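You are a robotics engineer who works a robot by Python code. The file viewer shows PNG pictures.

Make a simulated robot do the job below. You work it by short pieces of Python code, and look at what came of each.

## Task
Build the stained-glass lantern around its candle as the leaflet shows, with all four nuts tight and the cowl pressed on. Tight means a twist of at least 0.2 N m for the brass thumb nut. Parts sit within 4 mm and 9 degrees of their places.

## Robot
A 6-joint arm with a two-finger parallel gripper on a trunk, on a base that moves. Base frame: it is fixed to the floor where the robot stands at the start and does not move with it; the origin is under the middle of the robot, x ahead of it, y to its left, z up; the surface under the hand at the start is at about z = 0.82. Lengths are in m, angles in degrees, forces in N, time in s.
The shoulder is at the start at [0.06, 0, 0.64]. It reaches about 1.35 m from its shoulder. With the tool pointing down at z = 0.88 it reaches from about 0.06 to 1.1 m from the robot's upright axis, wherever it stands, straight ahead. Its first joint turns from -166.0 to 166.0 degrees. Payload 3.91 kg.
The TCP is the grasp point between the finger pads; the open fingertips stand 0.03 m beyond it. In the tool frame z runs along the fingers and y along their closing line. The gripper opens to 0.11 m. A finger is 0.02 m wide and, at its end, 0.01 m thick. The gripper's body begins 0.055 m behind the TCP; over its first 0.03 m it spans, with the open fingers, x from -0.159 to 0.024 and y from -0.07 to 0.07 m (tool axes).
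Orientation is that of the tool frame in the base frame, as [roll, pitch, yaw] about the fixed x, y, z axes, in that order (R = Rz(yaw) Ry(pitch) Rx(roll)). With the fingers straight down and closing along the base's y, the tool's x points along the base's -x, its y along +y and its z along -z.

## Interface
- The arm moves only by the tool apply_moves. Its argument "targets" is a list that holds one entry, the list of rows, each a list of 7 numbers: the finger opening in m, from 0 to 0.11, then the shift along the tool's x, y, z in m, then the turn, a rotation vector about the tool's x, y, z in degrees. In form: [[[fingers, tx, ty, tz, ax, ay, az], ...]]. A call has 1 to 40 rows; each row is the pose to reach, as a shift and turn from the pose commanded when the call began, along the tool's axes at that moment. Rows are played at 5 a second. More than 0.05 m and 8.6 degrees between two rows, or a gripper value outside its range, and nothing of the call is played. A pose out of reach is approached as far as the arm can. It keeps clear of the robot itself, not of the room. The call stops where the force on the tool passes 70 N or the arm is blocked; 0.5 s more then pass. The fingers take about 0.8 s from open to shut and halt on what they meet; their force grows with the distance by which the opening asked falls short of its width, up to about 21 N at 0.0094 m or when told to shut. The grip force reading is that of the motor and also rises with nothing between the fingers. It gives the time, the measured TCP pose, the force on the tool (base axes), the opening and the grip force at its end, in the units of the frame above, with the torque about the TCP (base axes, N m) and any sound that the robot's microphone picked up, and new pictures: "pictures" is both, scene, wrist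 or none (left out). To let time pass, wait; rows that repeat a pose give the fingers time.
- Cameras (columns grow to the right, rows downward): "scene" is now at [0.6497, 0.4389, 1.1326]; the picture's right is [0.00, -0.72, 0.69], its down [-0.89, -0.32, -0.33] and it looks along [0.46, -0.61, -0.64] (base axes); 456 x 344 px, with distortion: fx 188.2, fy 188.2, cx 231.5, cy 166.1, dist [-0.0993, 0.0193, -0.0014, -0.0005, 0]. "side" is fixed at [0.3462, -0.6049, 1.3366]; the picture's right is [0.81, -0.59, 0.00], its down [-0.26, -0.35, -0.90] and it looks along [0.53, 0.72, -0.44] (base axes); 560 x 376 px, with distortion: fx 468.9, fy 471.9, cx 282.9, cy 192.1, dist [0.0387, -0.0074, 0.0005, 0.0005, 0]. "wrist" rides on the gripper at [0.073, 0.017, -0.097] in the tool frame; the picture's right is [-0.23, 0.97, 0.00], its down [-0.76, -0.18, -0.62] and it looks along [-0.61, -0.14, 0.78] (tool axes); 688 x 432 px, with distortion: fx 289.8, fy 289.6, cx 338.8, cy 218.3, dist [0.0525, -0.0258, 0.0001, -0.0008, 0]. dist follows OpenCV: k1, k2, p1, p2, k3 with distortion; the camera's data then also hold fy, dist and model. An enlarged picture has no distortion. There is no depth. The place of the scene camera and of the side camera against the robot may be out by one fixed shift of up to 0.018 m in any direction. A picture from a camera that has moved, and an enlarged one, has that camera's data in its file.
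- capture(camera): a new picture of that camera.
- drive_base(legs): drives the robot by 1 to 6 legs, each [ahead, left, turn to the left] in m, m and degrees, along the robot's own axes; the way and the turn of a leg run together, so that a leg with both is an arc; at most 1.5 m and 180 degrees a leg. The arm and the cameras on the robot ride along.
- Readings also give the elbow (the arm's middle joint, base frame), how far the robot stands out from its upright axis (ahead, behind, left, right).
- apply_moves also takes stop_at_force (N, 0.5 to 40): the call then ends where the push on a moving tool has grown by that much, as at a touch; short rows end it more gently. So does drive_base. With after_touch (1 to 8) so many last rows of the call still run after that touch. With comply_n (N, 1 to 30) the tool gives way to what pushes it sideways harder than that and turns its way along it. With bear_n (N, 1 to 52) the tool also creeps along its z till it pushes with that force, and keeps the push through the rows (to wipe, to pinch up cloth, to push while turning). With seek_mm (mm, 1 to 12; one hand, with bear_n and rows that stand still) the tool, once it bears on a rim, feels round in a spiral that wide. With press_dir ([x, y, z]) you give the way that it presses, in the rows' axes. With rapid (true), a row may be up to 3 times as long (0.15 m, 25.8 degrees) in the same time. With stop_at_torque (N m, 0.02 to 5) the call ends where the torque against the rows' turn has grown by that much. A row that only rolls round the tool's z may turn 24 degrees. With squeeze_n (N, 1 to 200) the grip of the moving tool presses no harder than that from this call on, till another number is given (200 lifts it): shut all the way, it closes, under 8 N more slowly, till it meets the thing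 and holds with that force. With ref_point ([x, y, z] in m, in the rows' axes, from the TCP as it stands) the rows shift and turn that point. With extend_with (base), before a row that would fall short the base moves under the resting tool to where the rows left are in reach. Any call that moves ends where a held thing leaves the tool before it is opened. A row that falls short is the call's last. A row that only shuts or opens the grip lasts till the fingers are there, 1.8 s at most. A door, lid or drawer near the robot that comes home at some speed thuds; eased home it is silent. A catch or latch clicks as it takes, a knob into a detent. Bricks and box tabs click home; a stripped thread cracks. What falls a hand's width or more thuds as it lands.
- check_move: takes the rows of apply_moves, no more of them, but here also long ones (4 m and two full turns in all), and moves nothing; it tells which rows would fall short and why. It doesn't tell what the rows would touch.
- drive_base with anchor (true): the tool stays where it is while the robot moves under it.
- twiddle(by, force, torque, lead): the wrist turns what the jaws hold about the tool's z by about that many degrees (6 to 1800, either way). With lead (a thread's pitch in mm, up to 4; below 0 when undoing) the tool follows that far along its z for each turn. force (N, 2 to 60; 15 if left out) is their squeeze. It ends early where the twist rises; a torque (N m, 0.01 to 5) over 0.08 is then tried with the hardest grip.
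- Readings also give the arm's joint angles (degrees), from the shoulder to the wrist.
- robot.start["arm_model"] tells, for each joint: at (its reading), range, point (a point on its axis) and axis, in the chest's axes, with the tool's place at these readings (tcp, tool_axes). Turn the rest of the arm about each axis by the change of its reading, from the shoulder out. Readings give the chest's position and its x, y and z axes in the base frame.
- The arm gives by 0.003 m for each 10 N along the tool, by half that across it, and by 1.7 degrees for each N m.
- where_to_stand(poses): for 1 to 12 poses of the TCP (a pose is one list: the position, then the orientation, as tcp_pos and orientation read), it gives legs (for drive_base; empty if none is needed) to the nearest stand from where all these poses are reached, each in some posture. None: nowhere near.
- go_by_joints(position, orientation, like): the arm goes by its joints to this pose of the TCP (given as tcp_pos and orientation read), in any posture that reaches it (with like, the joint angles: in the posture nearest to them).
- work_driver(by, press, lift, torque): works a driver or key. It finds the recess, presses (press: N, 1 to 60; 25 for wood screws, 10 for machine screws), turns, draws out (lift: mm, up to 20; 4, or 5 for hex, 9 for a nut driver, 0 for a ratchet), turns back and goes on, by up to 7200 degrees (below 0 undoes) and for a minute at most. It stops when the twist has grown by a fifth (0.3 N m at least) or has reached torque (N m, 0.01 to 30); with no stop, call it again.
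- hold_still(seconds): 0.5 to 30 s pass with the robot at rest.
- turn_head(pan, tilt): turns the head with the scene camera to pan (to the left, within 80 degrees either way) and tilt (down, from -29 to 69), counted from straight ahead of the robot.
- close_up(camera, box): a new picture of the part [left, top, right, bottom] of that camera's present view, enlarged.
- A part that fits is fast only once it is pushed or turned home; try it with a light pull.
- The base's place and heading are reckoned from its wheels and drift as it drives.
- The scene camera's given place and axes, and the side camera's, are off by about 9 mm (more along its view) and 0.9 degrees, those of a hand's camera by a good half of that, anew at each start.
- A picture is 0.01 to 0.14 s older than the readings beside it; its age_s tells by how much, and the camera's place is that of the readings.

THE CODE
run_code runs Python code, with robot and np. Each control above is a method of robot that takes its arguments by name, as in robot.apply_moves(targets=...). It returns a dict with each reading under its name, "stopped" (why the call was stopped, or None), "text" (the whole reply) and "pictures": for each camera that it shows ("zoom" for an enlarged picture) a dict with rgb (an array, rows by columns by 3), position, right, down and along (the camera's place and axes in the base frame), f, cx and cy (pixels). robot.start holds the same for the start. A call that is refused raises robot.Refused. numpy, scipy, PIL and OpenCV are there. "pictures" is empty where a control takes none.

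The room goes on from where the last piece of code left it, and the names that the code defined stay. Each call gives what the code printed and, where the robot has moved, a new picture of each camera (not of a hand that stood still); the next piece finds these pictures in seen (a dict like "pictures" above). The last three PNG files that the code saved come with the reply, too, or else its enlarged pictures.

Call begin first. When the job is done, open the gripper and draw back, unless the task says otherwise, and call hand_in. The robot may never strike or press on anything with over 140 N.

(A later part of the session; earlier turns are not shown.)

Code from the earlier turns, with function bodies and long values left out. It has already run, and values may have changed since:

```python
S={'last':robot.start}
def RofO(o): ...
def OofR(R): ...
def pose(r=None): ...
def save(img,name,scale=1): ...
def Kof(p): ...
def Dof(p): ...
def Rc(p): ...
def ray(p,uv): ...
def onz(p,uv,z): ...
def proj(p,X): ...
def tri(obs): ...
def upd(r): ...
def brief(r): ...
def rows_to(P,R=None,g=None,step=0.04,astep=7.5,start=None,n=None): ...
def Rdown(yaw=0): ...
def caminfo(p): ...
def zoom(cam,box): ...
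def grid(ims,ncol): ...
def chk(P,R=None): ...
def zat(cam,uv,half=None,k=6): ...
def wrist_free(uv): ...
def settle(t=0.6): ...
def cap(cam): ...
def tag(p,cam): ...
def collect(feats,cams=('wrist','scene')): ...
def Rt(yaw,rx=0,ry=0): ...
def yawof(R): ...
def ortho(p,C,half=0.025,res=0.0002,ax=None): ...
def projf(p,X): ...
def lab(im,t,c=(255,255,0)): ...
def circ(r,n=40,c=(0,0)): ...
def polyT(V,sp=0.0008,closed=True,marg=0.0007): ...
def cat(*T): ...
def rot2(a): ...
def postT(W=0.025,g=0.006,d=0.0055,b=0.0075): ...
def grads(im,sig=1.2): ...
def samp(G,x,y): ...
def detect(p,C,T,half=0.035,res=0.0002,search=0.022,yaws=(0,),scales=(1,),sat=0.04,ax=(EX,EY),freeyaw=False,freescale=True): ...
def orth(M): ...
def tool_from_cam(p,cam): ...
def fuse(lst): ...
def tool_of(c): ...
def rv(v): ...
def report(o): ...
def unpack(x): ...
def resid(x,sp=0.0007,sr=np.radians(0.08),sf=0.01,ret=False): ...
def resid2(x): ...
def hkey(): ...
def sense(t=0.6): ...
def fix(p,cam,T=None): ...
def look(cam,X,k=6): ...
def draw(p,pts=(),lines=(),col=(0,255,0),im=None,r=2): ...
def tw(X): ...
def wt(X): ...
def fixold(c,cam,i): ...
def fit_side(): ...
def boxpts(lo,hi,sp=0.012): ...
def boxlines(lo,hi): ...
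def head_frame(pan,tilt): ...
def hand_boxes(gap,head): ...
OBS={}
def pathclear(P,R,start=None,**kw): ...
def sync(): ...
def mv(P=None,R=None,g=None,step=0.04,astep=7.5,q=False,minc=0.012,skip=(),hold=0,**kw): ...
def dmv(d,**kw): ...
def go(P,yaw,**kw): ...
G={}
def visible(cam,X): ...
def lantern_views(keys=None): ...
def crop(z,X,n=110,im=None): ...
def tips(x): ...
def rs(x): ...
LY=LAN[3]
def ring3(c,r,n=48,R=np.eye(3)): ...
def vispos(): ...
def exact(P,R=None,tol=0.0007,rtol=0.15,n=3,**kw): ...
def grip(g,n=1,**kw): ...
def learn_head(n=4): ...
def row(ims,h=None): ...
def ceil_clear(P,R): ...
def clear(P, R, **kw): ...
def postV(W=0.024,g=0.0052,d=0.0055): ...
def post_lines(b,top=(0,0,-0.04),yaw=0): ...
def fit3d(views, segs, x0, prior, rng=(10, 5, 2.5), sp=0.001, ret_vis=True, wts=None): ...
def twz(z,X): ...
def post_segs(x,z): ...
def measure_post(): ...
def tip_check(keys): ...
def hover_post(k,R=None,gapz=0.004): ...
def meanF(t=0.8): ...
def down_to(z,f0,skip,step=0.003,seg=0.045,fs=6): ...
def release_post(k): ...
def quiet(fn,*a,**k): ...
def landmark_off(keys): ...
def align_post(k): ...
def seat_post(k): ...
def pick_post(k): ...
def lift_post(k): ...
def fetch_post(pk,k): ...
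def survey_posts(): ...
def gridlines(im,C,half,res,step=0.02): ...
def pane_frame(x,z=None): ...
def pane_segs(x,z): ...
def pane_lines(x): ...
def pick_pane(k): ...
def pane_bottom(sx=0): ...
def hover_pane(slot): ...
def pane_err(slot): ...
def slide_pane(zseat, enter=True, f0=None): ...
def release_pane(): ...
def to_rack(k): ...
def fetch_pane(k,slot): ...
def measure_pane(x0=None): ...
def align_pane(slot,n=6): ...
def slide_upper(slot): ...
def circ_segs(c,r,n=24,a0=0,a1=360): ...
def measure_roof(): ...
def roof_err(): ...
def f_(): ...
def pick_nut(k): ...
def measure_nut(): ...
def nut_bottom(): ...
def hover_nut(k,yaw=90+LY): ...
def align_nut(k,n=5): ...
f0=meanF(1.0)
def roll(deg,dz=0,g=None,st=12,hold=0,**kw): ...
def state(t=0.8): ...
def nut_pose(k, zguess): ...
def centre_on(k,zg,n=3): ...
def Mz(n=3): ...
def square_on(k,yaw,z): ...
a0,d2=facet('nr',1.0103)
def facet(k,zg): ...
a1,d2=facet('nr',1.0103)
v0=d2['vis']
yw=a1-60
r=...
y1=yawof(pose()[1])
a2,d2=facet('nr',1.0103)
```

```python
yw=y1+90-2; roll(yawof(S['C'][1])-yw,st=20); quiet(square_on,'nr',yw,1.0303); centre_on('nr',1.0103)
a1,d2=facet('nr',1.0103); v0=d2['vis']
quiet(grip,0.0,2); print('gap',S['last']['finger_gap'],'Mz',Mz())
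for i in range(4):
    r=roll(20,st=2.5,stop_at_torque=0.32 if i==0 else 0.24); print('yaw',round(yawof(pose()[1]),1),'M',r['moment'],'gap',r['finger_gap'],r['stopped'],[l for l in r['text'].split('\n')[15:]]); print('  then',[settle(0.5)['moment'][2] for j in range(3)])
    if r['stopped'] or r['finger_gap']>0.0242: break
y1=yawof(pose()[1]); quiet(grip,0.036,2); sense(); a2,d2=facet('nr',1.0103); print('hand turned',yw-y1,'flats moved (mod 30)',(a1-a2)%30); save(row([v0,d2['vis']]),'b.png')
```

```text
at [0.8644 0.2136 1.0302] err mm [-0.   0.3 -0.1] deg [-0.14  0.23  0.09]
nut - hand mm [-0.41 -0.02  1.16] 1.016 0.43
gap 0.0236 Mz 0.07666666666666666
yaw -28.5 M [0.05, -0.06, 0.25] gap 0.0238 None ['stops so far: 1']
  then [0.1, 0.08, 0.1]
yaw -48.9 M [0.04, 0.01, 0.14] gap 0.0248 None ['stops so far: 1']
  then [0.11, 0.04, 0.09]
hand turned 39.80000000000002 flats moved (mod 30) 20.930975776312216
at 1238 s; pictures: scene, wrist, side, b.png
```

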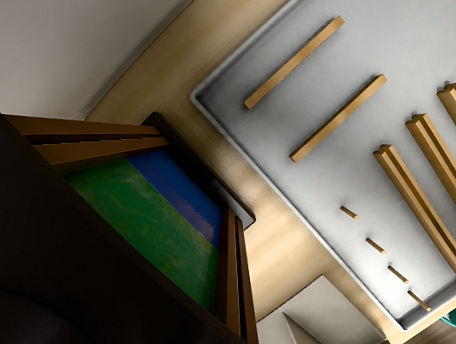

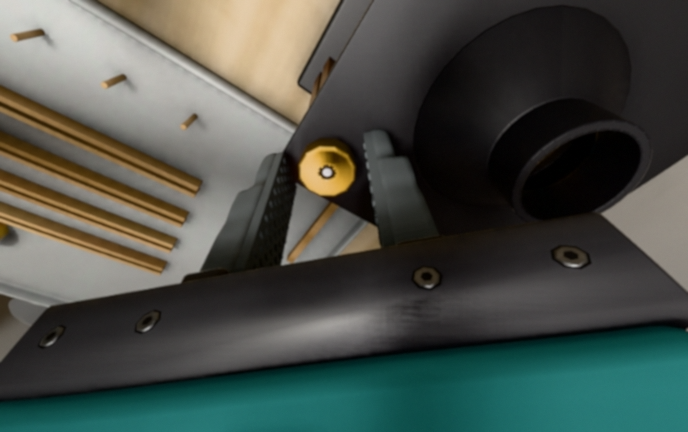

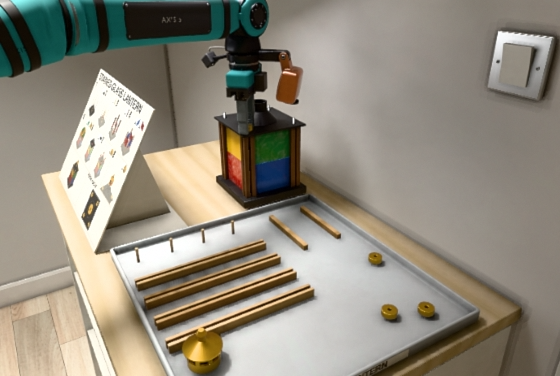

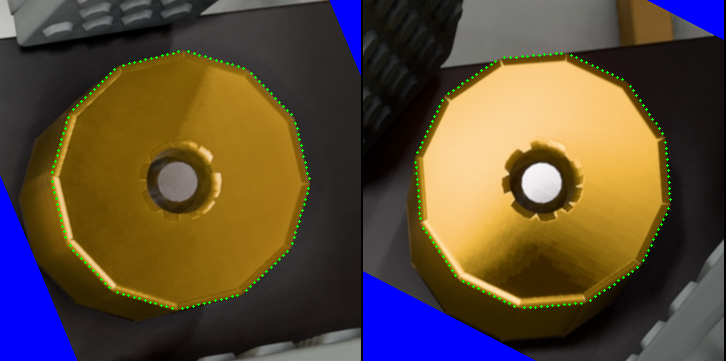

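```python
S['done']=['nr']
def leave_nut(k):
    grip(0.04); dmv([0,0,0.06],minc=None,q=True,step=0.015)
    OBS['R'+k]=(G[k][0],G[k][1],0.013,1.011)
    y=yawof(S['C'][1]); mv([0.82,0.08,1.10],q=True,minc=0.007)
    if hkey()!=(0,10): upd(robot.turn_head(pan=0,tilt=10))
    go([0.80,0.06,1.10],-90+LY,q=True)
def start_nut(nk,k):
    st=pick_nut(nk)
    if st: return st
    measure_nut(); hover_nut(k); S['held']=None
    global f0
    f0=meanF(1.0)
    r=dmv([0,0,-0.009],step=0.0008,minc=None,stop_at_force=3,q=True); f=meanF()-f0; print('f',f.round(2))
    if not r['stopped']:
        r=dmv([0,0,-0.007],step=0.0004,minc=None,stop_at_force=3,q=True); print('f',(meanF()-f0).round(2))
    sync(); print('bottom-tip',((tw(nut_bottom())-G[k])*1000).round(2))
    save(row([look('side',G[k],6)['rgb'],look('wrist',tw(S['nt']),6)['rgb']]),'a.png')
quiet(leave_nut,'nr')
print(quiet(start_nut,'N1','fl'))
```

```text
nut seen-known [0.28 0.32 0.  ] 0.38
at [ 0.9144 -0.1345  0.8859] err mm [-0.7  0.4  0.9] deg [-0.08 -0.05 -0.06]
at [ 0.9147 -0.134   0.8623] err mm [-0.4  1.   1.5] deg [-0.04  0.01  0.4 ]
nut top in tool [-0.0009  0.0005  0.0227]
gap 0.0233 [0.08, 0.03, -0.05]
nut top in tool mm [-1.56 -0.42 22.67] 1.029 0.35
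at [0.9971 0.3167 1.0729] err mm [-0.2 -0.2 -2.1] deg [0.2  0.09 0.01]
at [0.9977 0.3174 1.0492] err mm [ 0.5  0.5 -0.9] deg [-0.37 -0.26 -0.01]
 tip nl wrist [ 0.42 -0.1   0.  ] 1.06 0.76
needs mm [-0.21 -0.39 -3.13]
clock:1282.6 | tcp_pos:[0.9972, 0.3186, 1.0442] | orientation:[-179.7, -0.5, -96.8] | wrist_force:[0.4, -1.6, -1.1] | moment:[-0.04, 0.04, -0.01] | finger_gap:0.0233 | grasp_force:21.0 | stopped: stopped in row 11: the force on the tool changed by as much as was asked; the commanded pose now lies on the row's line, as far along as the tool got
   > stopped in row 11: the force on the tool changed by as much as was asked; the commanded pose now lies on the row's line, as far along as the tool got
f [-0.48 -0.89 -0.56]
bottom-tip [ 0.7   0.48 -1.79]
None
at 1284 s; pictures: scene, wrist, side, b.png, a.png
```

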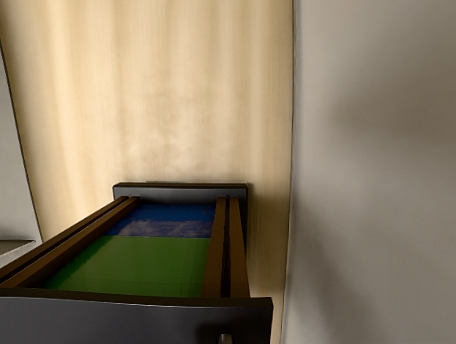

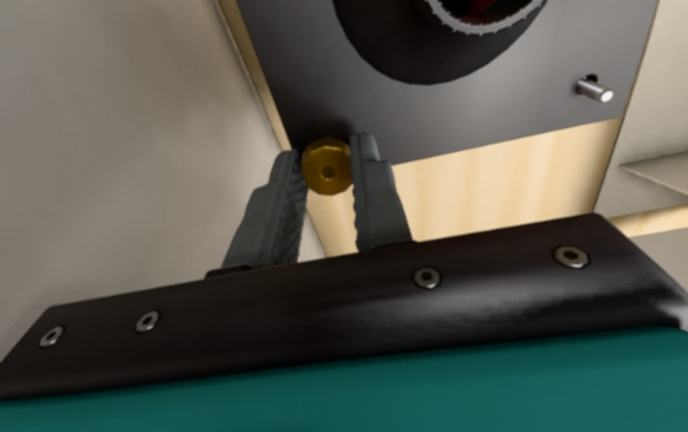

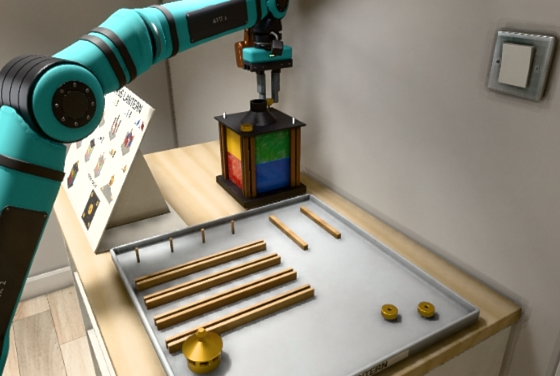

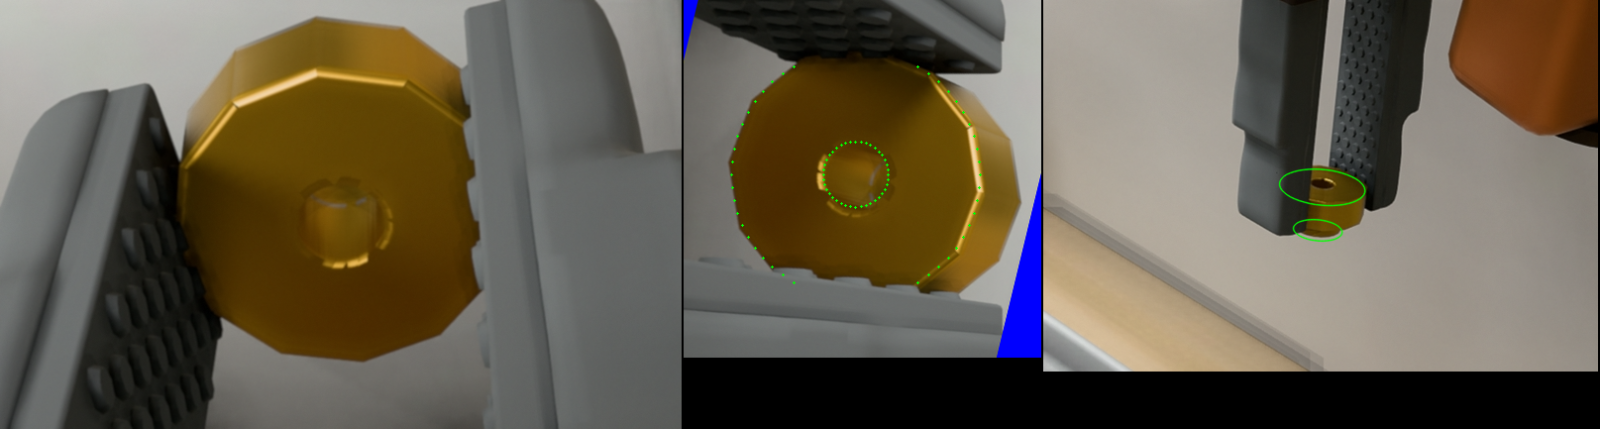

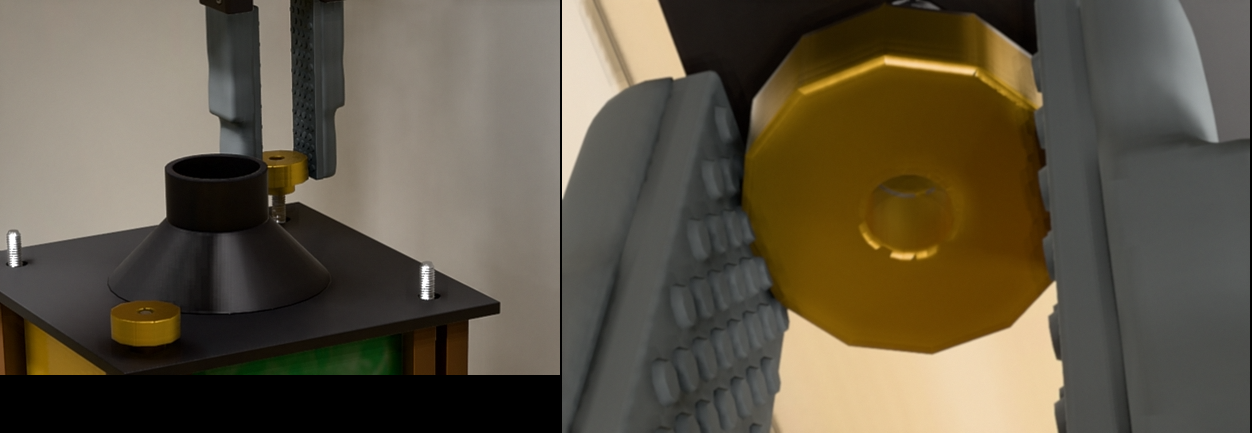

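```python
def sink_nut(k):
    for i in range(6):
        f=meanF()-f0; dep=(G[k]-tw(nut_bottom()))[2]
        if dep>0.0078: return True
        if np.hypot(*f[:2])>0.5: dmv(np.r_[f[:2]/np.hypot(*f[:2])*0.0005,0],minc=None,q=True)
        r=dmv([0,0,-(0.0105-dep)],step=0.0005,minc=None,stop_at_force=3.5,q=True); f=meanF()-f0; sync()
        print('stop' if r['stopped'] else 'ran','f',f.round(2),'bottom-tip',((tw(nut_bottom())-G[k])*1000).round(2))
    return False
print(quiet(sink_nut,'fl'))
save(row([look('side',G['fl'],6)['rgb'],look('wrist',tw(S['nt']),6)['rgb']]),'a.png')
```

```text
clock:1289.1 | tcp_pos:[0.9979, 0.3177, 1.0363] | orientation:[-179.9, -0.4, -96.8] | wrist_force:[0.3, -0.9, -0.5] | moment:[-0.02, 0.14, 0.0] | finger_gap:0.0233 | grasp_force:21.1 | stopped: stopped in row 18: the force on the tool changed by as much as was asked; the commanded pose now lies on the row's line, as far along as the tool got
   > stopped in row 18: the force on the tool changed by as much as was asked; the commanded pose now lies on the row's line, as far along as the tool got
stop f [-2.57 -0.99 -0.86] bottom-tip [ 0.87 -0.11 -9.85]
True
at 1291 s; pictures: scene, wrist, side, a.png
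```

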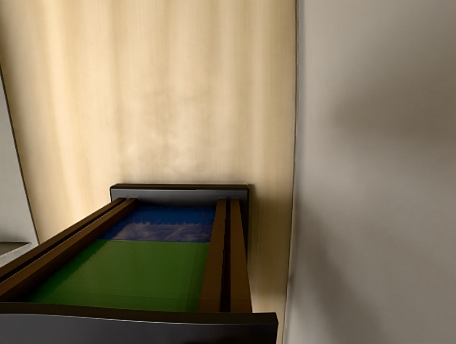

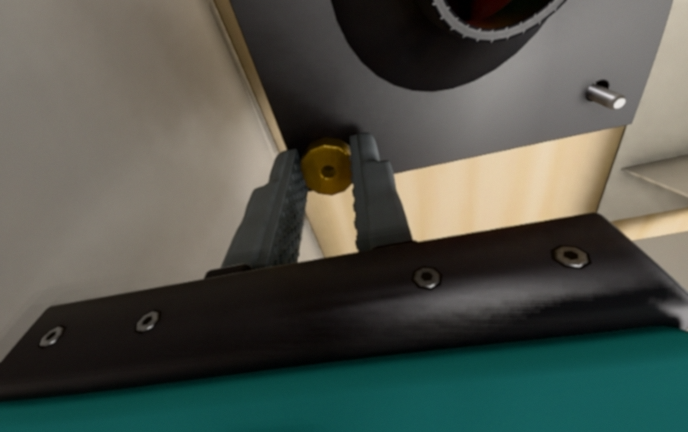

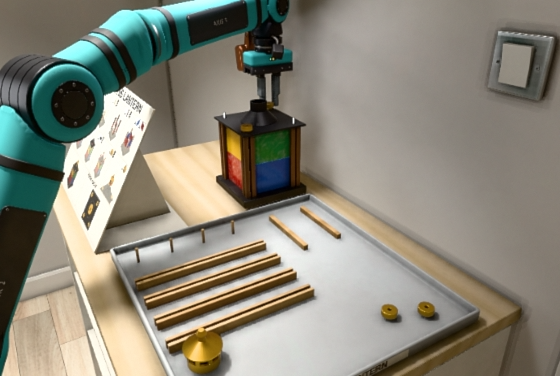

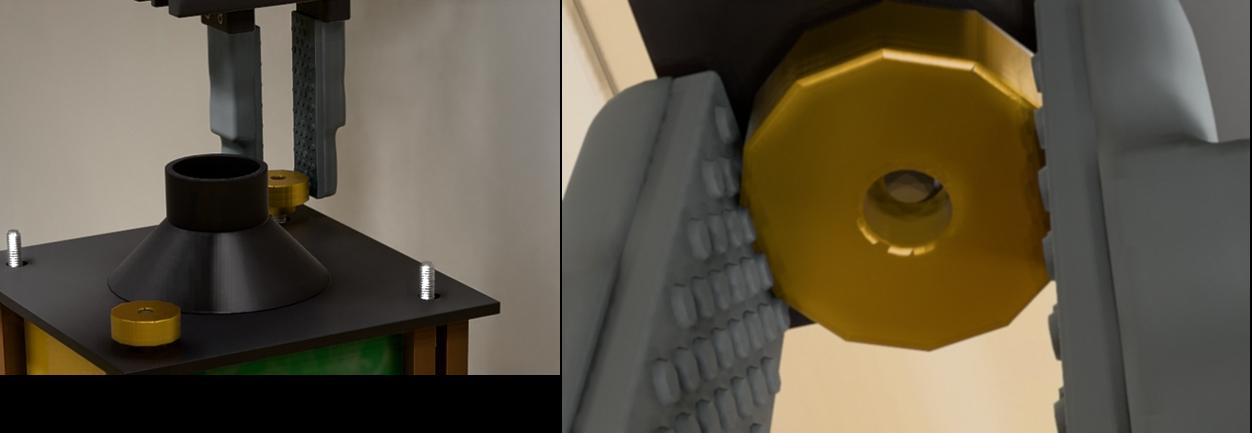

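```python
LOG={}
def strokes(k,n,y0=135,y1=55,stop=0.12,zmin=1.0295):
    L=LOG.setdefault(k,{'ang':0,'rows':[]})
    for i in range(n):
        roll(yawof(S['C'][1])-y0,g=0.034,st=16)
        r=upd(robot.apply_moves(targets=[[[0.0,0,0,0,0,0,0]]*2])); S['grip']=0.0; g0=r['finger_gap']
        if g0<0.02: print('no nut in the fingers',g0); return 'lost'
        dz=min((y0-y1)/360*0.001,max(S['C'][0][2]-zmin,0))
        r=roll(y0-y1,dz,st=8,stop_at_torque=stop); ye=yawof(pose(r)[1]); L['ang']+=y0-ye
        L['rows'].append((round(L['ang']),r['moment'][2],g0,r['finger_gap'],r['tcp_pos'][2]))
        extra=[l for l in r['text'].split('\n')[13:] if not l.startswith(('stops so','head pan','chest','stopped in'))]
        print(L['rows'][-1],'F',r['wrist_force'],'STOP' if r['stopped'] else '',extra or '')
        stp=r['stopped']
        upd(robot.apply_moves(targets=[[[0.034,0,0,0,0,0,0]]*2])); S['grip']=0.034
        if stp: sync(); return stp
def f_():
    roll(25,0.0001,st=5); LOG['fl']={'ang':25,'rows':[]}; grip(0.034,2)
    roll(-25,st=12); upd(robot.turn_head(pan=45,tilt=15))
    square_on('fl',90+LY,1.0335); centre_on('fl',1.0144)
    print(min(clear(S['C'][0],Rdown(y),gap=0.034,skip=('Rfl','roof'))[0] for y in range(55,136,5)))
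    return strokes('fl',6)
print(quiet(f_))
sense(); save(row([look('side',G['fl'],6)['rgb'],look('wrist',tw([0,0,0.02]),6)['rgb']]),'a.png')
```

```text
at [0.9978 0.3186 1.0336] err mm [-0.1  0.2  0.1] deg [-0.23 -0.1  -0.03]
nut - hand mm [-0.44 -1.63  1.82] 1.016 0.47
nut - hand mm [-0.18  0.26  1.33] 1.017 0.45
(0.008, 'wall', 'flange')
(105, 0.02, 0.0248, 0.0248, 1.0331) F [-3.8, -0.5, 0.0]  
(185, 0.05, 0.0251, 0.0251, 1.0327) F [-4.3, 0.2, 0.5]  
(265, 0.02, 0.0246, 0.0233, 1.0324) F [-4.0, -0.8, -0.1]  
(344, 0.02, 0.0244, 0.0236, 1.0334) F [-1.7, -0.8, 1.8]  
(424, 0.04, 0.0244, 0.0241, 1.0335) F [-4.0, -0.4, 2.6]  
(504, 0.05, 0.0249, 0.0249, 1.0322) F [-3.9, 0.5, -0.2]  
None
at 1336 s; pictures: scene, wrist, side, a.png
```

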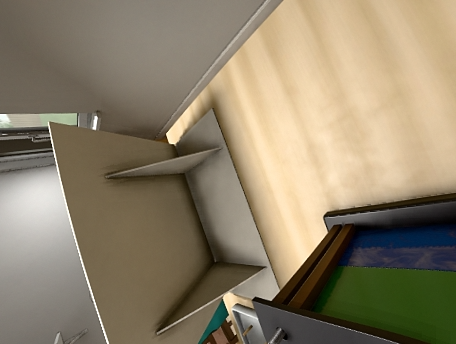

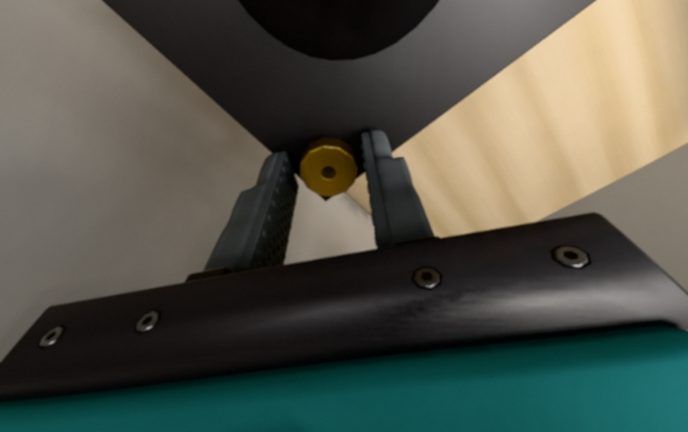

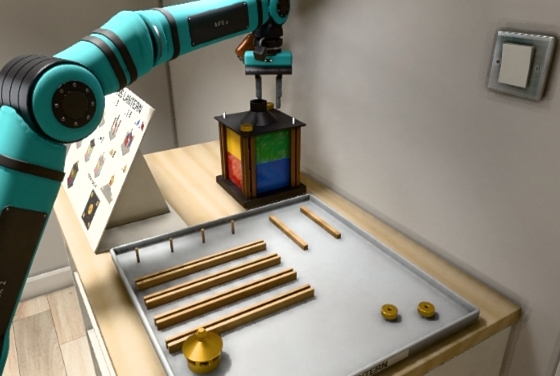

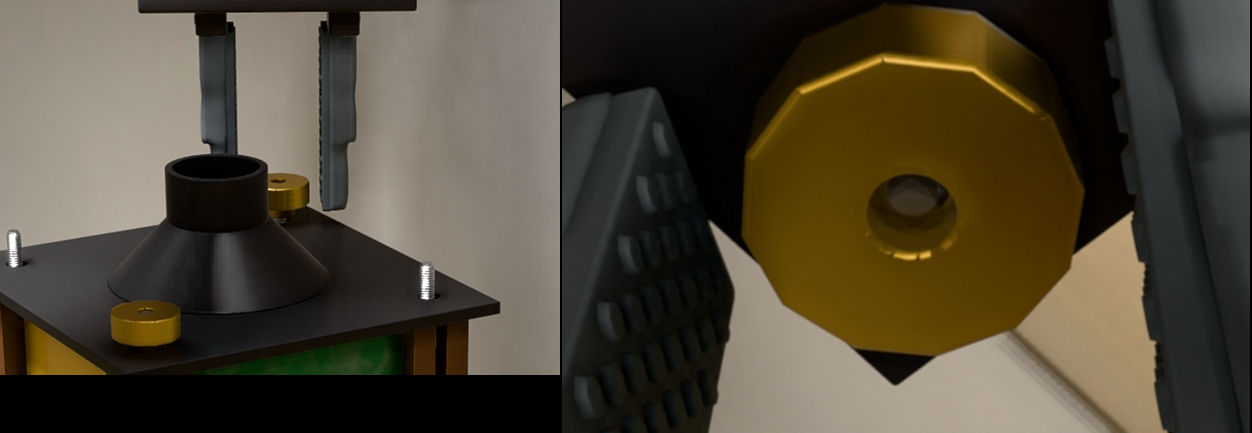

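```python
dmv([-0.0006,0,0],minc=None,q=True)
print(quiet(strokes,'fl',13,stop=0.13))
sense(); save(row([look('side',G['fl'],6)['rgb'],look('wrist',tw([0,0,0.02]),6)['rgb']]),'a.png')
```

```text
(583, 0.06, 0.0249, 0.0249, 1.0336) F [2.4, 2.7, 0.6]  
(663, 0.01, 0.0235, 0.0235, 1.0332) F [2.2, 0.4, 0.0]  
(742, 0.0, 0.0241, 0.0233, 1.0312) F [2.1, -1.6, -0.5]  
(822, 0.01, 0.0246, 0.0246, 1.0315) F [2.9, 1.6, 0.0]  
(902, 0.0, 0.0249, 0.0249, 1.0309) F [3.4, 1.0, -0.3]  
(982, 0.02, 0.0246, 0.0246, 1.0313) F [2.8, 0.5, 1.0]  
(1061, 0.03, 0.0236, 0.0236, 1.0317) F [1.2, 2.7, 1.7]  
(1141, 0.04, 0.0242, 0.0241, 1.0305) F [1.8, 0.5, -0.3]  
(1221, 0.03, 0.0248, 0.0248, 1.0302) F [2.6, 1.5, 1.9]  
(1300, 0.01, 0.025, 0.0248, 1.0306) F [-0.3, 2.4, -0.7]  
(1380, 0.06, 0.0239, 0.0234, 1.0298) F [6.4, 4.2, -0.1]  
(1418, 0.05, 0.0241, 0.0241, 1.0306) F [-1.1, 0.7, -0.3] STOP 
stopped in row 6: the torque grew by the amount asked; the commanded pose is now the measured one
at 1409 s; pictures: scene, wrist, side, a.png
```

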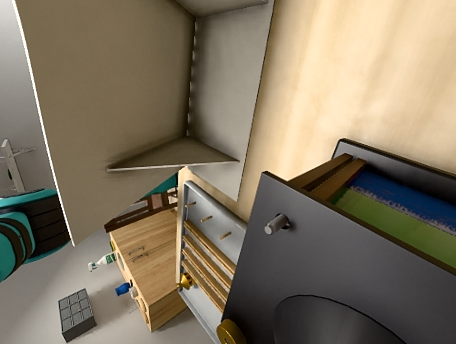

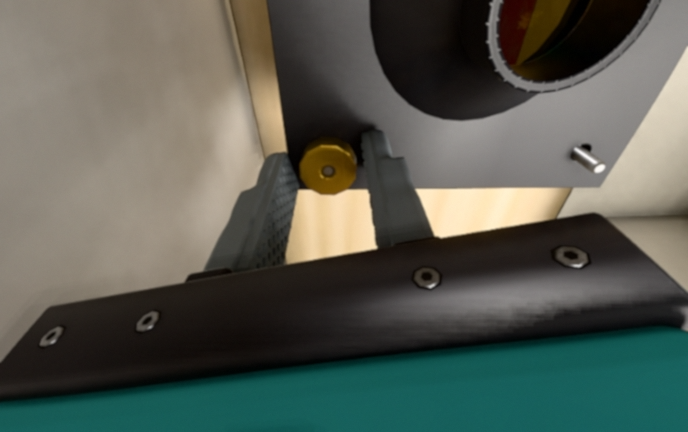

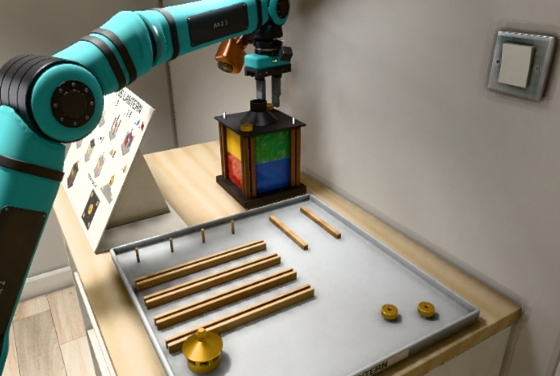

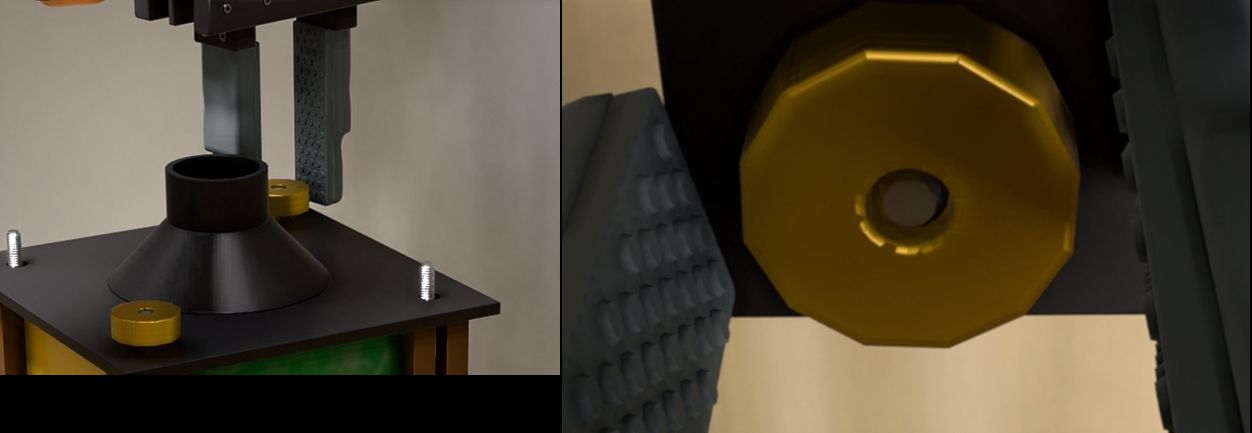

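```python
def tighten(k,y0=135,y1=55,sub=10,st=2.5,centre=True):
    roll(yawof(S['C'][1])-y0,g=0.034,st=16)
    if centre: square_on(k,y0,1.0298); centre_on(k,1.0103)
    sense(); a1,d1=facet(k,1.0103)
    r=upd(robot.apply_moves(targets=[[[0.0,0,0,0,0,0,0]]*2])); S['grip']=0.0; out=[(round(y0),r['moment'][2],r['finger_gap'])]; flat=False
    for i in range(int((y0-y1)/sub)):
        r=roll(sub,st=st,stop_at_torque=0.45); out.append((round(yawof(pose(r)[1])),r['moment'][2],r['finger_gap']))
        ex=[l for l in r['text'].split('\n') if 'crack' in l or 'sound' in l or 'click' in l]
        if ex: print(ex)
        if r['finger_gap']<0.0238: flat=True
        if r['stopped'] or (flat and r['finger_gap']>0.0243): break
    print(out)
    upd(robot.apply_moves(targets=[[[0.034,0,0,0,0,0,0]]*2])); S['grip']=0.034
    sense(); a2,d2=facet(k,1.0103); print('flats moved (mod 30)',round((a1-a2)%30,1)); save(row([d1['vis'],d2['vis']]),'b.png')
    return out
o1=quiet(tighten,'fl')
```

```text
at [0.9977 0.318  1.0308] err mm [-0.2 -0.4  1. ] deg [ 0.14 -0.1  -0.1 ]
nut - hand mm [-0.71 -0.9   0.48] 0.975 0.46
nut - hand mm [-0.4  -0.25  0.08] 1.023 0.46
[(135, -0.05, 0.0246), (126, 0.16, 0.0246), (116, 0.17, 0.0246), (106, 0.19, 0.0246), (95, 0.19, 0.0247), (86, 0.21, 0.0247), (76, 0.15, 0.0251), (65, 0.03, 0.0244), (55, 0.11, 0.0236)]
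flats moved (mod 30) 19.7
at 1428 s; pictures: scene, wrist, side, b.png
```

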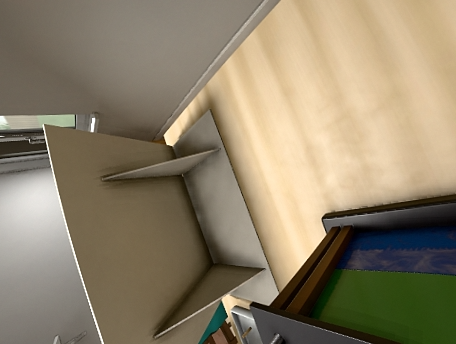

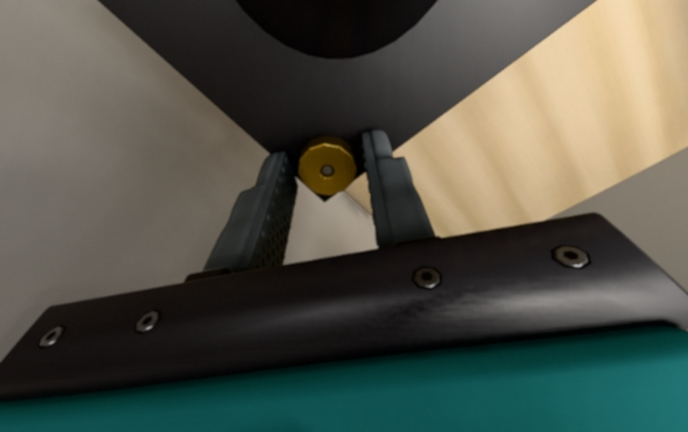

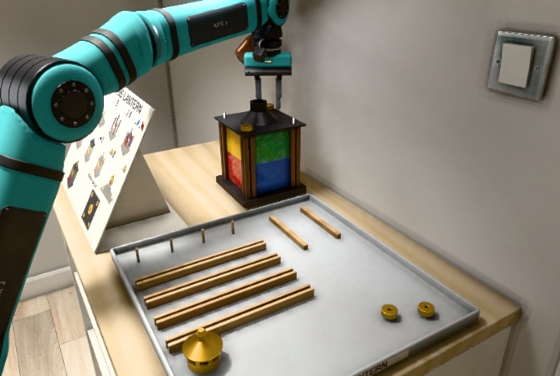

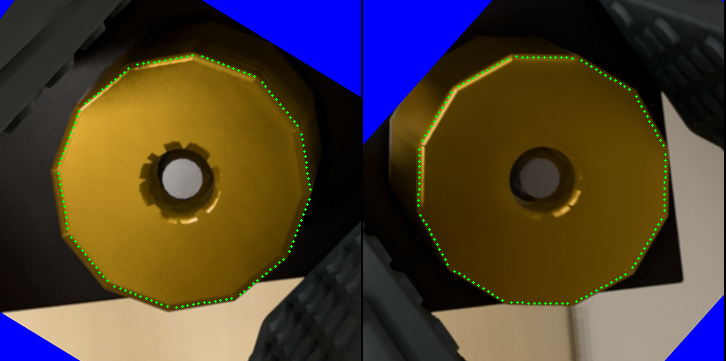

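```python
o1=quiet(tighten,'fl',y0=105,y1=55,sub=10,centre=False)
if o1[-1][2]<0.0243:
    o1=quiet(tighten,'fl',y0=o1[-1][0]+45+5,y1=55,sub=10,centre=False)
```

```text
[(105, -0.06, 0.0241), (96, 0.17, 0.0233), (86, 0.21, 0.0233), (76, 0.22, 0.0233), (66, 0.2, 0.0233), (56, 0.26, 0.0233)]
flats moved (mod 30) 11.7
[(106, -0.07, 0.0237), (97, 0.27, 0.0231), (87, 0.26, 0.0231), (77, 0.27, 0.0231), (67, 0.32, 0.0235), (57, 0.35, 0.0235)]
flats moved (mod 30) 12.9
at 1449 s; pictures: scene, wrist, side, b.png
```

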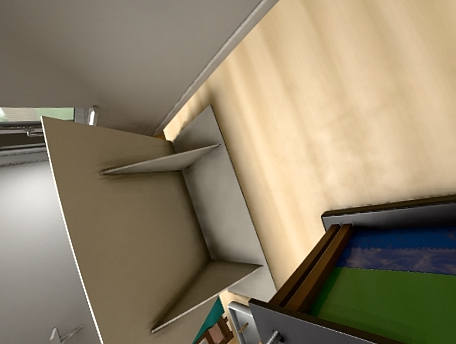

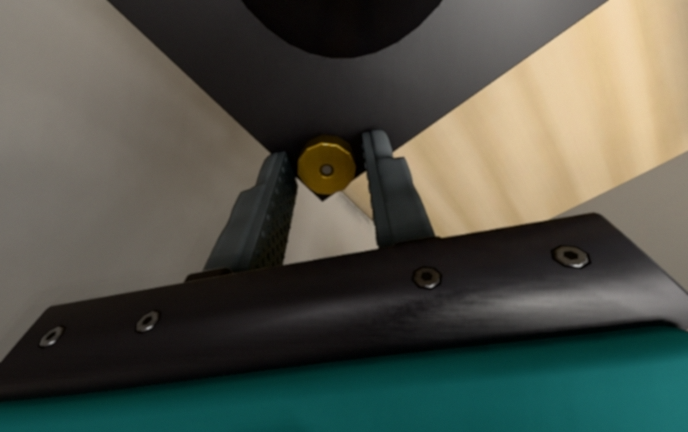

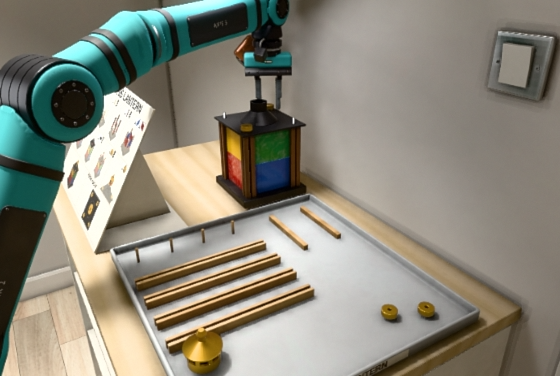

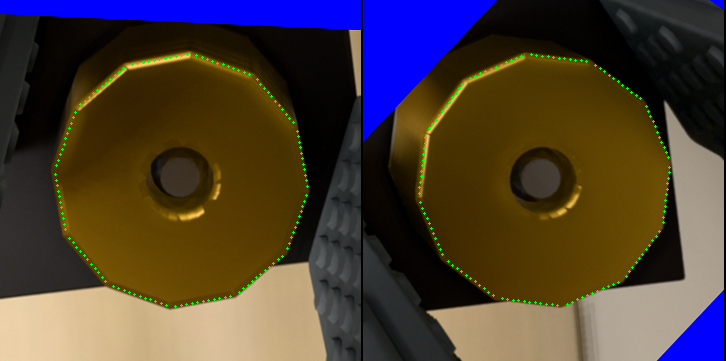

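```python
S['done']=['nr','fl']
def f_():
    roll(-25,st=12); sync(); leave_nut('fl')
    st=start_nut('N3','fr')
    if st: return st
    return sink_nut('fr')
print(quiet(f_))
save(row([look('side',G['fr'],6)['rgb'],look('wrist',tw(S['nt']),6)['rgb']]),'a.png')
```

```text
nut seen-known [-0.49 -0.32  0.  ] 0.43
at [ 0.8233 -0.2497  0.8849] err mm [ 0.   0.8 -0.1] deg [ 0.2  -0.01  0.09]
at [ 0.8231 -0.2505  0.8616] err mm [-0.2 -0.   0.8] deg [-0.24 -0.31  0.13]
nut top in tool [0.0001 0.0001 0.0221]
gap 0.0247 [0.03, 0.38, 0.38]
nut top in tool mm [ 0.23 -0.17 22.11] 1.032 0.43
at [0.9838 0.1997 1.0765] err mm [0.2 0.3 1.5] deg [-0.01 -0.14  0.01]
at [0.9833 0.2004 1.0494] err mm [-0.3  1.  -0.1] deg [ 0.01  0.01 -0.03]
needs mm [ 0.28 -1.   -3.86]
needs mm [-0.73  0.47 -3.76]
needs mm [-0.74  0.43 -3.76]
needs mm [ 0.44 -0.68 -4.3 ]
needs mm [ 0.44 -0.68 -4.33]
clock:1506.2 | tcp_pos:[0.9828, 0.2005, 1.0451] | orientation:[179.9, 0.0, -96.9] | wrist_force:[-0.5, 0.0, -1.0] | moment:[-0.01, 0.01, -0.03] | finger_gap:0.0243 | grasp_force:21.6 | stopped: stopped in row 9: the force on the tool changed by as much as was asked; the commanded pose now lies on the row's line, as far along as the tool got
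   > stopped in row 9: the force on the tool changed by as much as was asked; the commanded pose now lies on the row's line, as far along as the tool got
f [-0.08 -0.37  0.39]
bottom-tip [-0.41  0.99 -0.29]
clock:1512.8 | tcp_pos:[0.9842, 0.1975, 1.037] | orientation:[179.9, 0.0, -96.9] | wrist_force:[-0.2, -0.3, 1.1] | moment:[0.03, 0.05, 0.0] | finger_gap:0.0241 | grasp_force:20.7 | stopped: stopped in row 18: the force on the tool changed by as much as was asked; the commanded pose now lies on the row's line, as far along as the tool got
   > stopped in row 18: the force on the tool changed by as much as was asked; the commanded pose now lies on the row's line, as far along as the tool got
stop f [-1.2   0.4   1.48] bottom-tip [-0.1  -1.37 -8.74]
True
at 1515 s; pictures: scene, wrist, side, b.png, a.png
```

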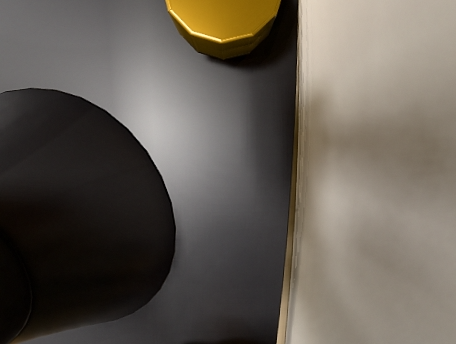

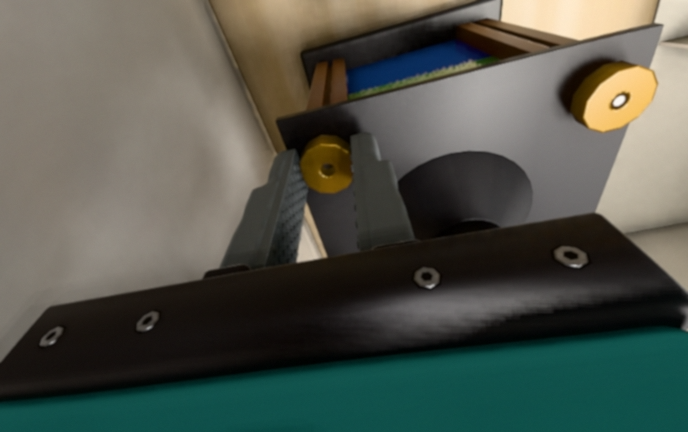

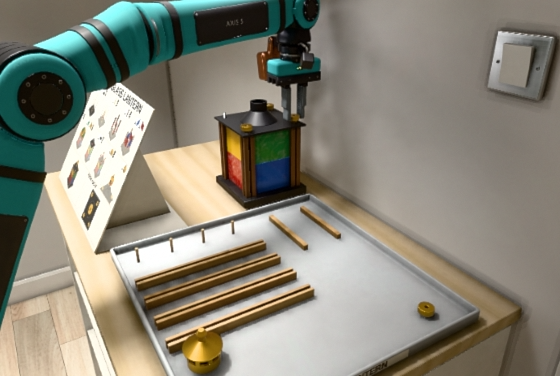

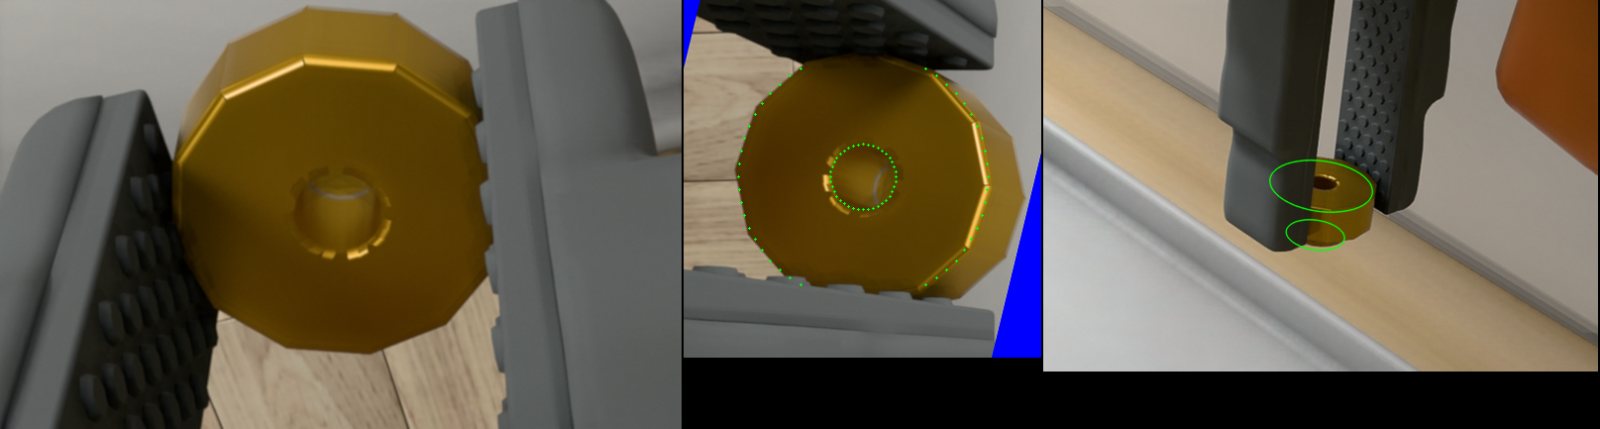

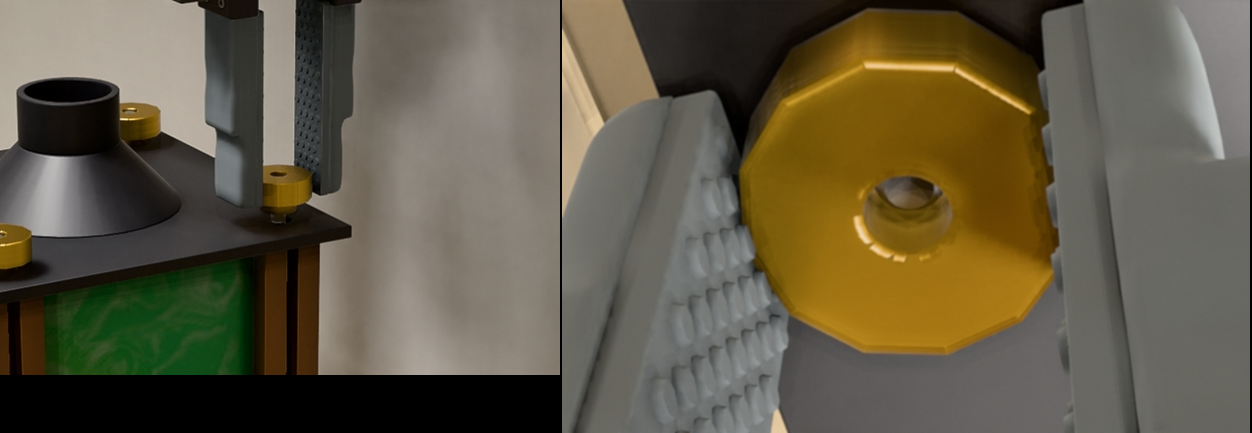

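```python
def run_down(k,y0=135,y1=55,n=20):
    roll(25,0.0001,st=5); LOG[k]={'ang':25,'rows':[]}; print('start',S['last']['moment'],S['last']['wrist_force']); grip(0.034,2)
    roll(-25,st=12); upd(robot.turn_head(pan=45,tilt=15))
    square_on(k,90+LY,1.0335); centre_on(k,1.0146)
    c=min(clear(S['C'][0],Rdown(y),gap=0.034,skip=('R'+k,'roof'))[0] for y in range(y1,y0+1,5)); print(c); assert c[0]>=0.007
    return strokes(k,n,y0,y1,stop=0.13)
print(quiet(run_down,'fr'))
sense(); save(row([look('side',G['fr'],6)['rgb'],look('wrist',tw([0,0,0.02]),6)['rgb']]),'a.png')
```

```text
start [-0.12, 0.1, 0.03] [-6.5, -1.2, -2.0]
at [0.9836 0.1994 1.0336] err mm [-0.1  0.3  0.1] deg [ 0.13  0.14 -0.14]
nut - hand mm [ 0.   -0.68  2.03] 1.02 0.45
nut - hand mm [-0.01 -0.68  2.03] 1.02 0.45
nut - hand mm [-0.17 -0.21  2.83] 1.007 0.44
(0.01, 'wall', 'flange')
(105, 0.02, 0.0249, 0.0249, 1.0312) F [-3.4, 1.0, 1.0]  
(185, 0.0, 0.0251, 0.0251, 1.0325) F [0.0, -1.2, -0.6]  
(265, 0.03, 0.0248, 0.0247, 1.0334) F [1.6, -1.4, 0.9]  
(345, 0.0, 0.0234, 0.0234, 1.0331) F [1.9, -1.3, 0.6]  
(425, 0.04, 0.0245, 0.0238, 1.0324) F [2.0, -2.4, 0.9]  
(505, 0.01, 0.0247, 0.0247, 1.0318) F [6.3, 0.3, -0.1]  
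(585, 0.02, 0.0249, 0.0249, 1.0323) F [1.7, -0.9, 3.9]  
(665, 0.01, 0.0244, 0.0234, 1.0313) F [1.2, 0.1, 1.7]  
(745, 0.03, 0.0245, 0.0241, 1.0313) F [1.2, -1.1, 0.9]  
(824, 0.04, 0.025, 0.025, 1.0326) F [1.7, -0.6, 3.1]  
(904, 0.05, 0.0248, 0.0248, 1.0307) F [2.1, 0.4, 0.6]  
(984, 0.02, 0.024, 0.0235, 1.0296) F [4.7, 1.2, 2.2]  
(1064, 0.01, 0.0242, 0.0242, 1.0315) F [2.4, -0.6, 1.5]  
(1144, 0.04, 0.0249, 0.0249, 1.0306) F [-2.2, 1.1, -0.4]  
(1224, 0.02, 0.025, 0.025, 1.0314) F [2.0, -1.1, -0.2]  
(1304, 0.01, 0.0242, 0.0236, 1.0306) F [2.3, -0.5, 0.6]  
(1384, -0.01, 0.0242, 0.0242, 1.0308) F [1.9, -0.3, 1.5]  
(1464, 0.03, 0.025, 0.025, 1.0296) F [3.8, 0.8, 0.0]  
(1526, -0.12, 0.025, 0.0232, 1.0285) F [1.6, 0.7, 0.7] STOP 
stopped in row 9: the torque grew by the amount asked; the commanded pose is now the measured one
at 1640 s; pictures: scene, wrist, side, a.png
```

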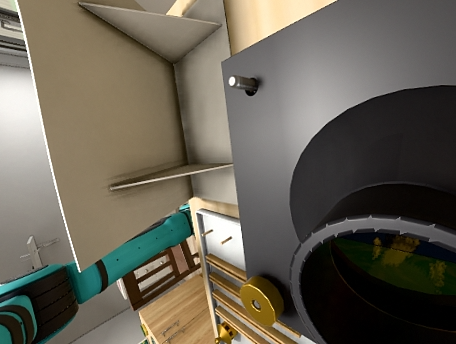

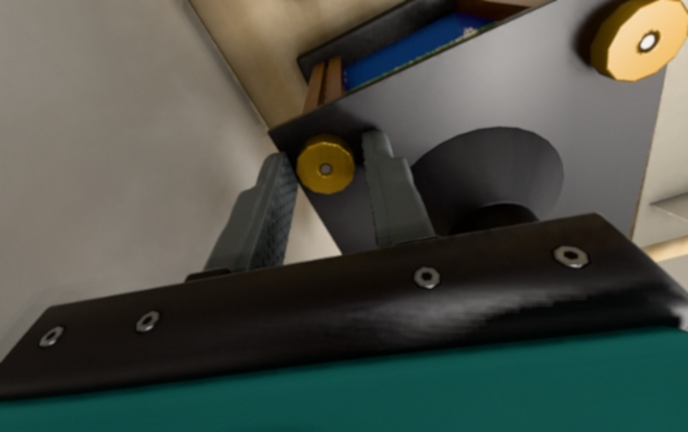

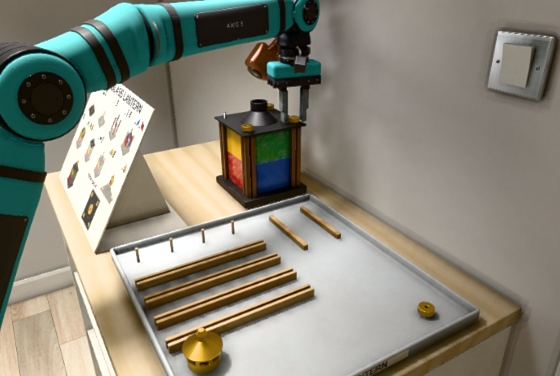

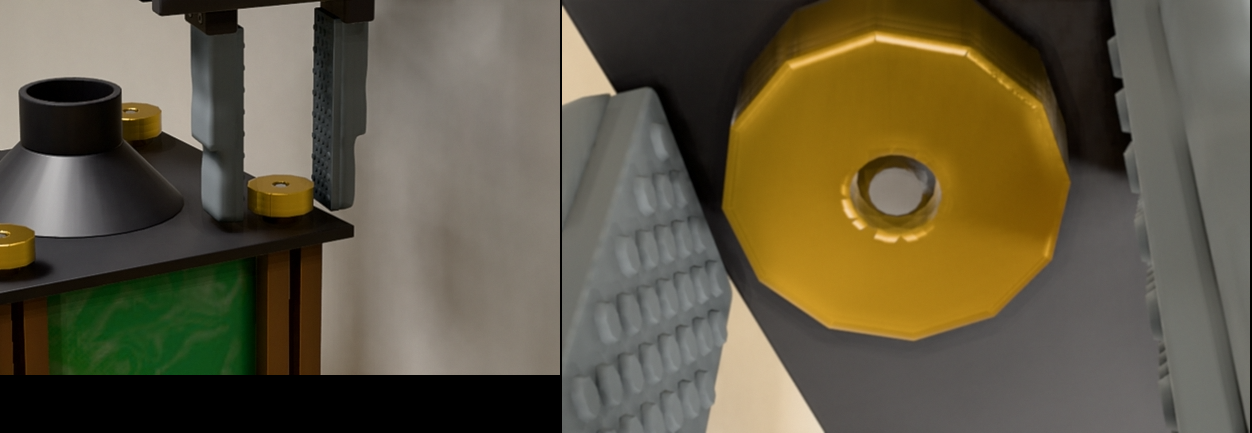

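```python
def tighten_to(k,y0,ymax=135,y1=55,target=0.31,first_centre=True):
    for j in range(6):
        roll(yawof(S['C'][1])-y0,g=0.034,st=16)
        if j==0 and first_centre: square_on(k,y0,1.0298); centre_on(k,1.0103)
        sense(); a1,d1=facet(k,1.0103)
        r=upd(robot.apply_moves(targets=[[[0.0,0,0,0,0,0,0]]*2])); S['grip']=0.0; out=[(round(y0),r['moment'][2],r['finger_gap'])]; flat=None; done=False
        for i in range(int((y0-y1)/10)):
            r=roll(10,st=2.5,stop_at_torque=0.45); y=yawof(pose(r)[1]); out.append((round(y),r['moment'][2],r['finger_gap']))
            ex=[l for l in r['text'].split('\n') if 'crack' in l or 'sound' in l or 'click' in l]
            if ex: print(ex); done=True; break
            if r['finger_gap']<0.0239: flat=y
            if i>0 and (out[-1][1]+out[-2][1])/2>=target: done=True; break
            if r['stopped'] or (flat is not None and r['finger_gap']>0.0243): break
        print(out)
        upd(robot.apply_moves(targets=[[[0.034,0,0,0,0,0,0]]*2])); S['grip']=0.034
        sense(); a2,d2=facet(k,1.0103); print('  flats moved (mod 30)',round((a1-a2)%30,1))
        if done: return True
        base=(flat if flat is not None else y)+4
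        y0=base+45*np.floor((ymax-base)/45)
    return False
print(quiet(tighten_to,'fr',122))
save(row([look('side',G['fr'],6)['rgb'],look('wrist',tw([0,0,0.02]),6)['rgb']]),'a.png')
```

```text
at [0.9836 0.1987 1.0294] err mm [-0.1 -0.4 -0.4] deg [ 0.24 -0.36 -0.28]
nut - hand mm [ 0.62 -0.39  1.87] 0.973 0.41
nut - hand mm [ 0.53 -0.21  1.19] 1.011 0.43
nut - hand mm [ 0.23 -0.35  1.64] 1.016 0.42
[(122, -0.11, 0.0237), (112, 0.15, 0.0232), (102, 0.16, 0.0232), (92, 0.16, 0.0232), (82, 0.2, 0.0232), (72, 0.15, 0.0232), (63, 0.2, 0.0232)]
  flats moved (mod 30) 24.0
[(112, -0.05, 0.0237), (102, 0.26, 0.0233), (92, 0.09, 0.0233), (82, 0.26, 0.0233), (72, 0.24, 0.0233), (62, 0.27, 0.0233)]
  flats moved (mod 30) 14.5
[(111, -0.02, 0.0234), (102, 0.37, 0.0234), (92, 0.31, 0.0235)]
  flats moved (mod 30) 14.5
True
at 1678 s; pictures: scene, wrist, side, a.png
```

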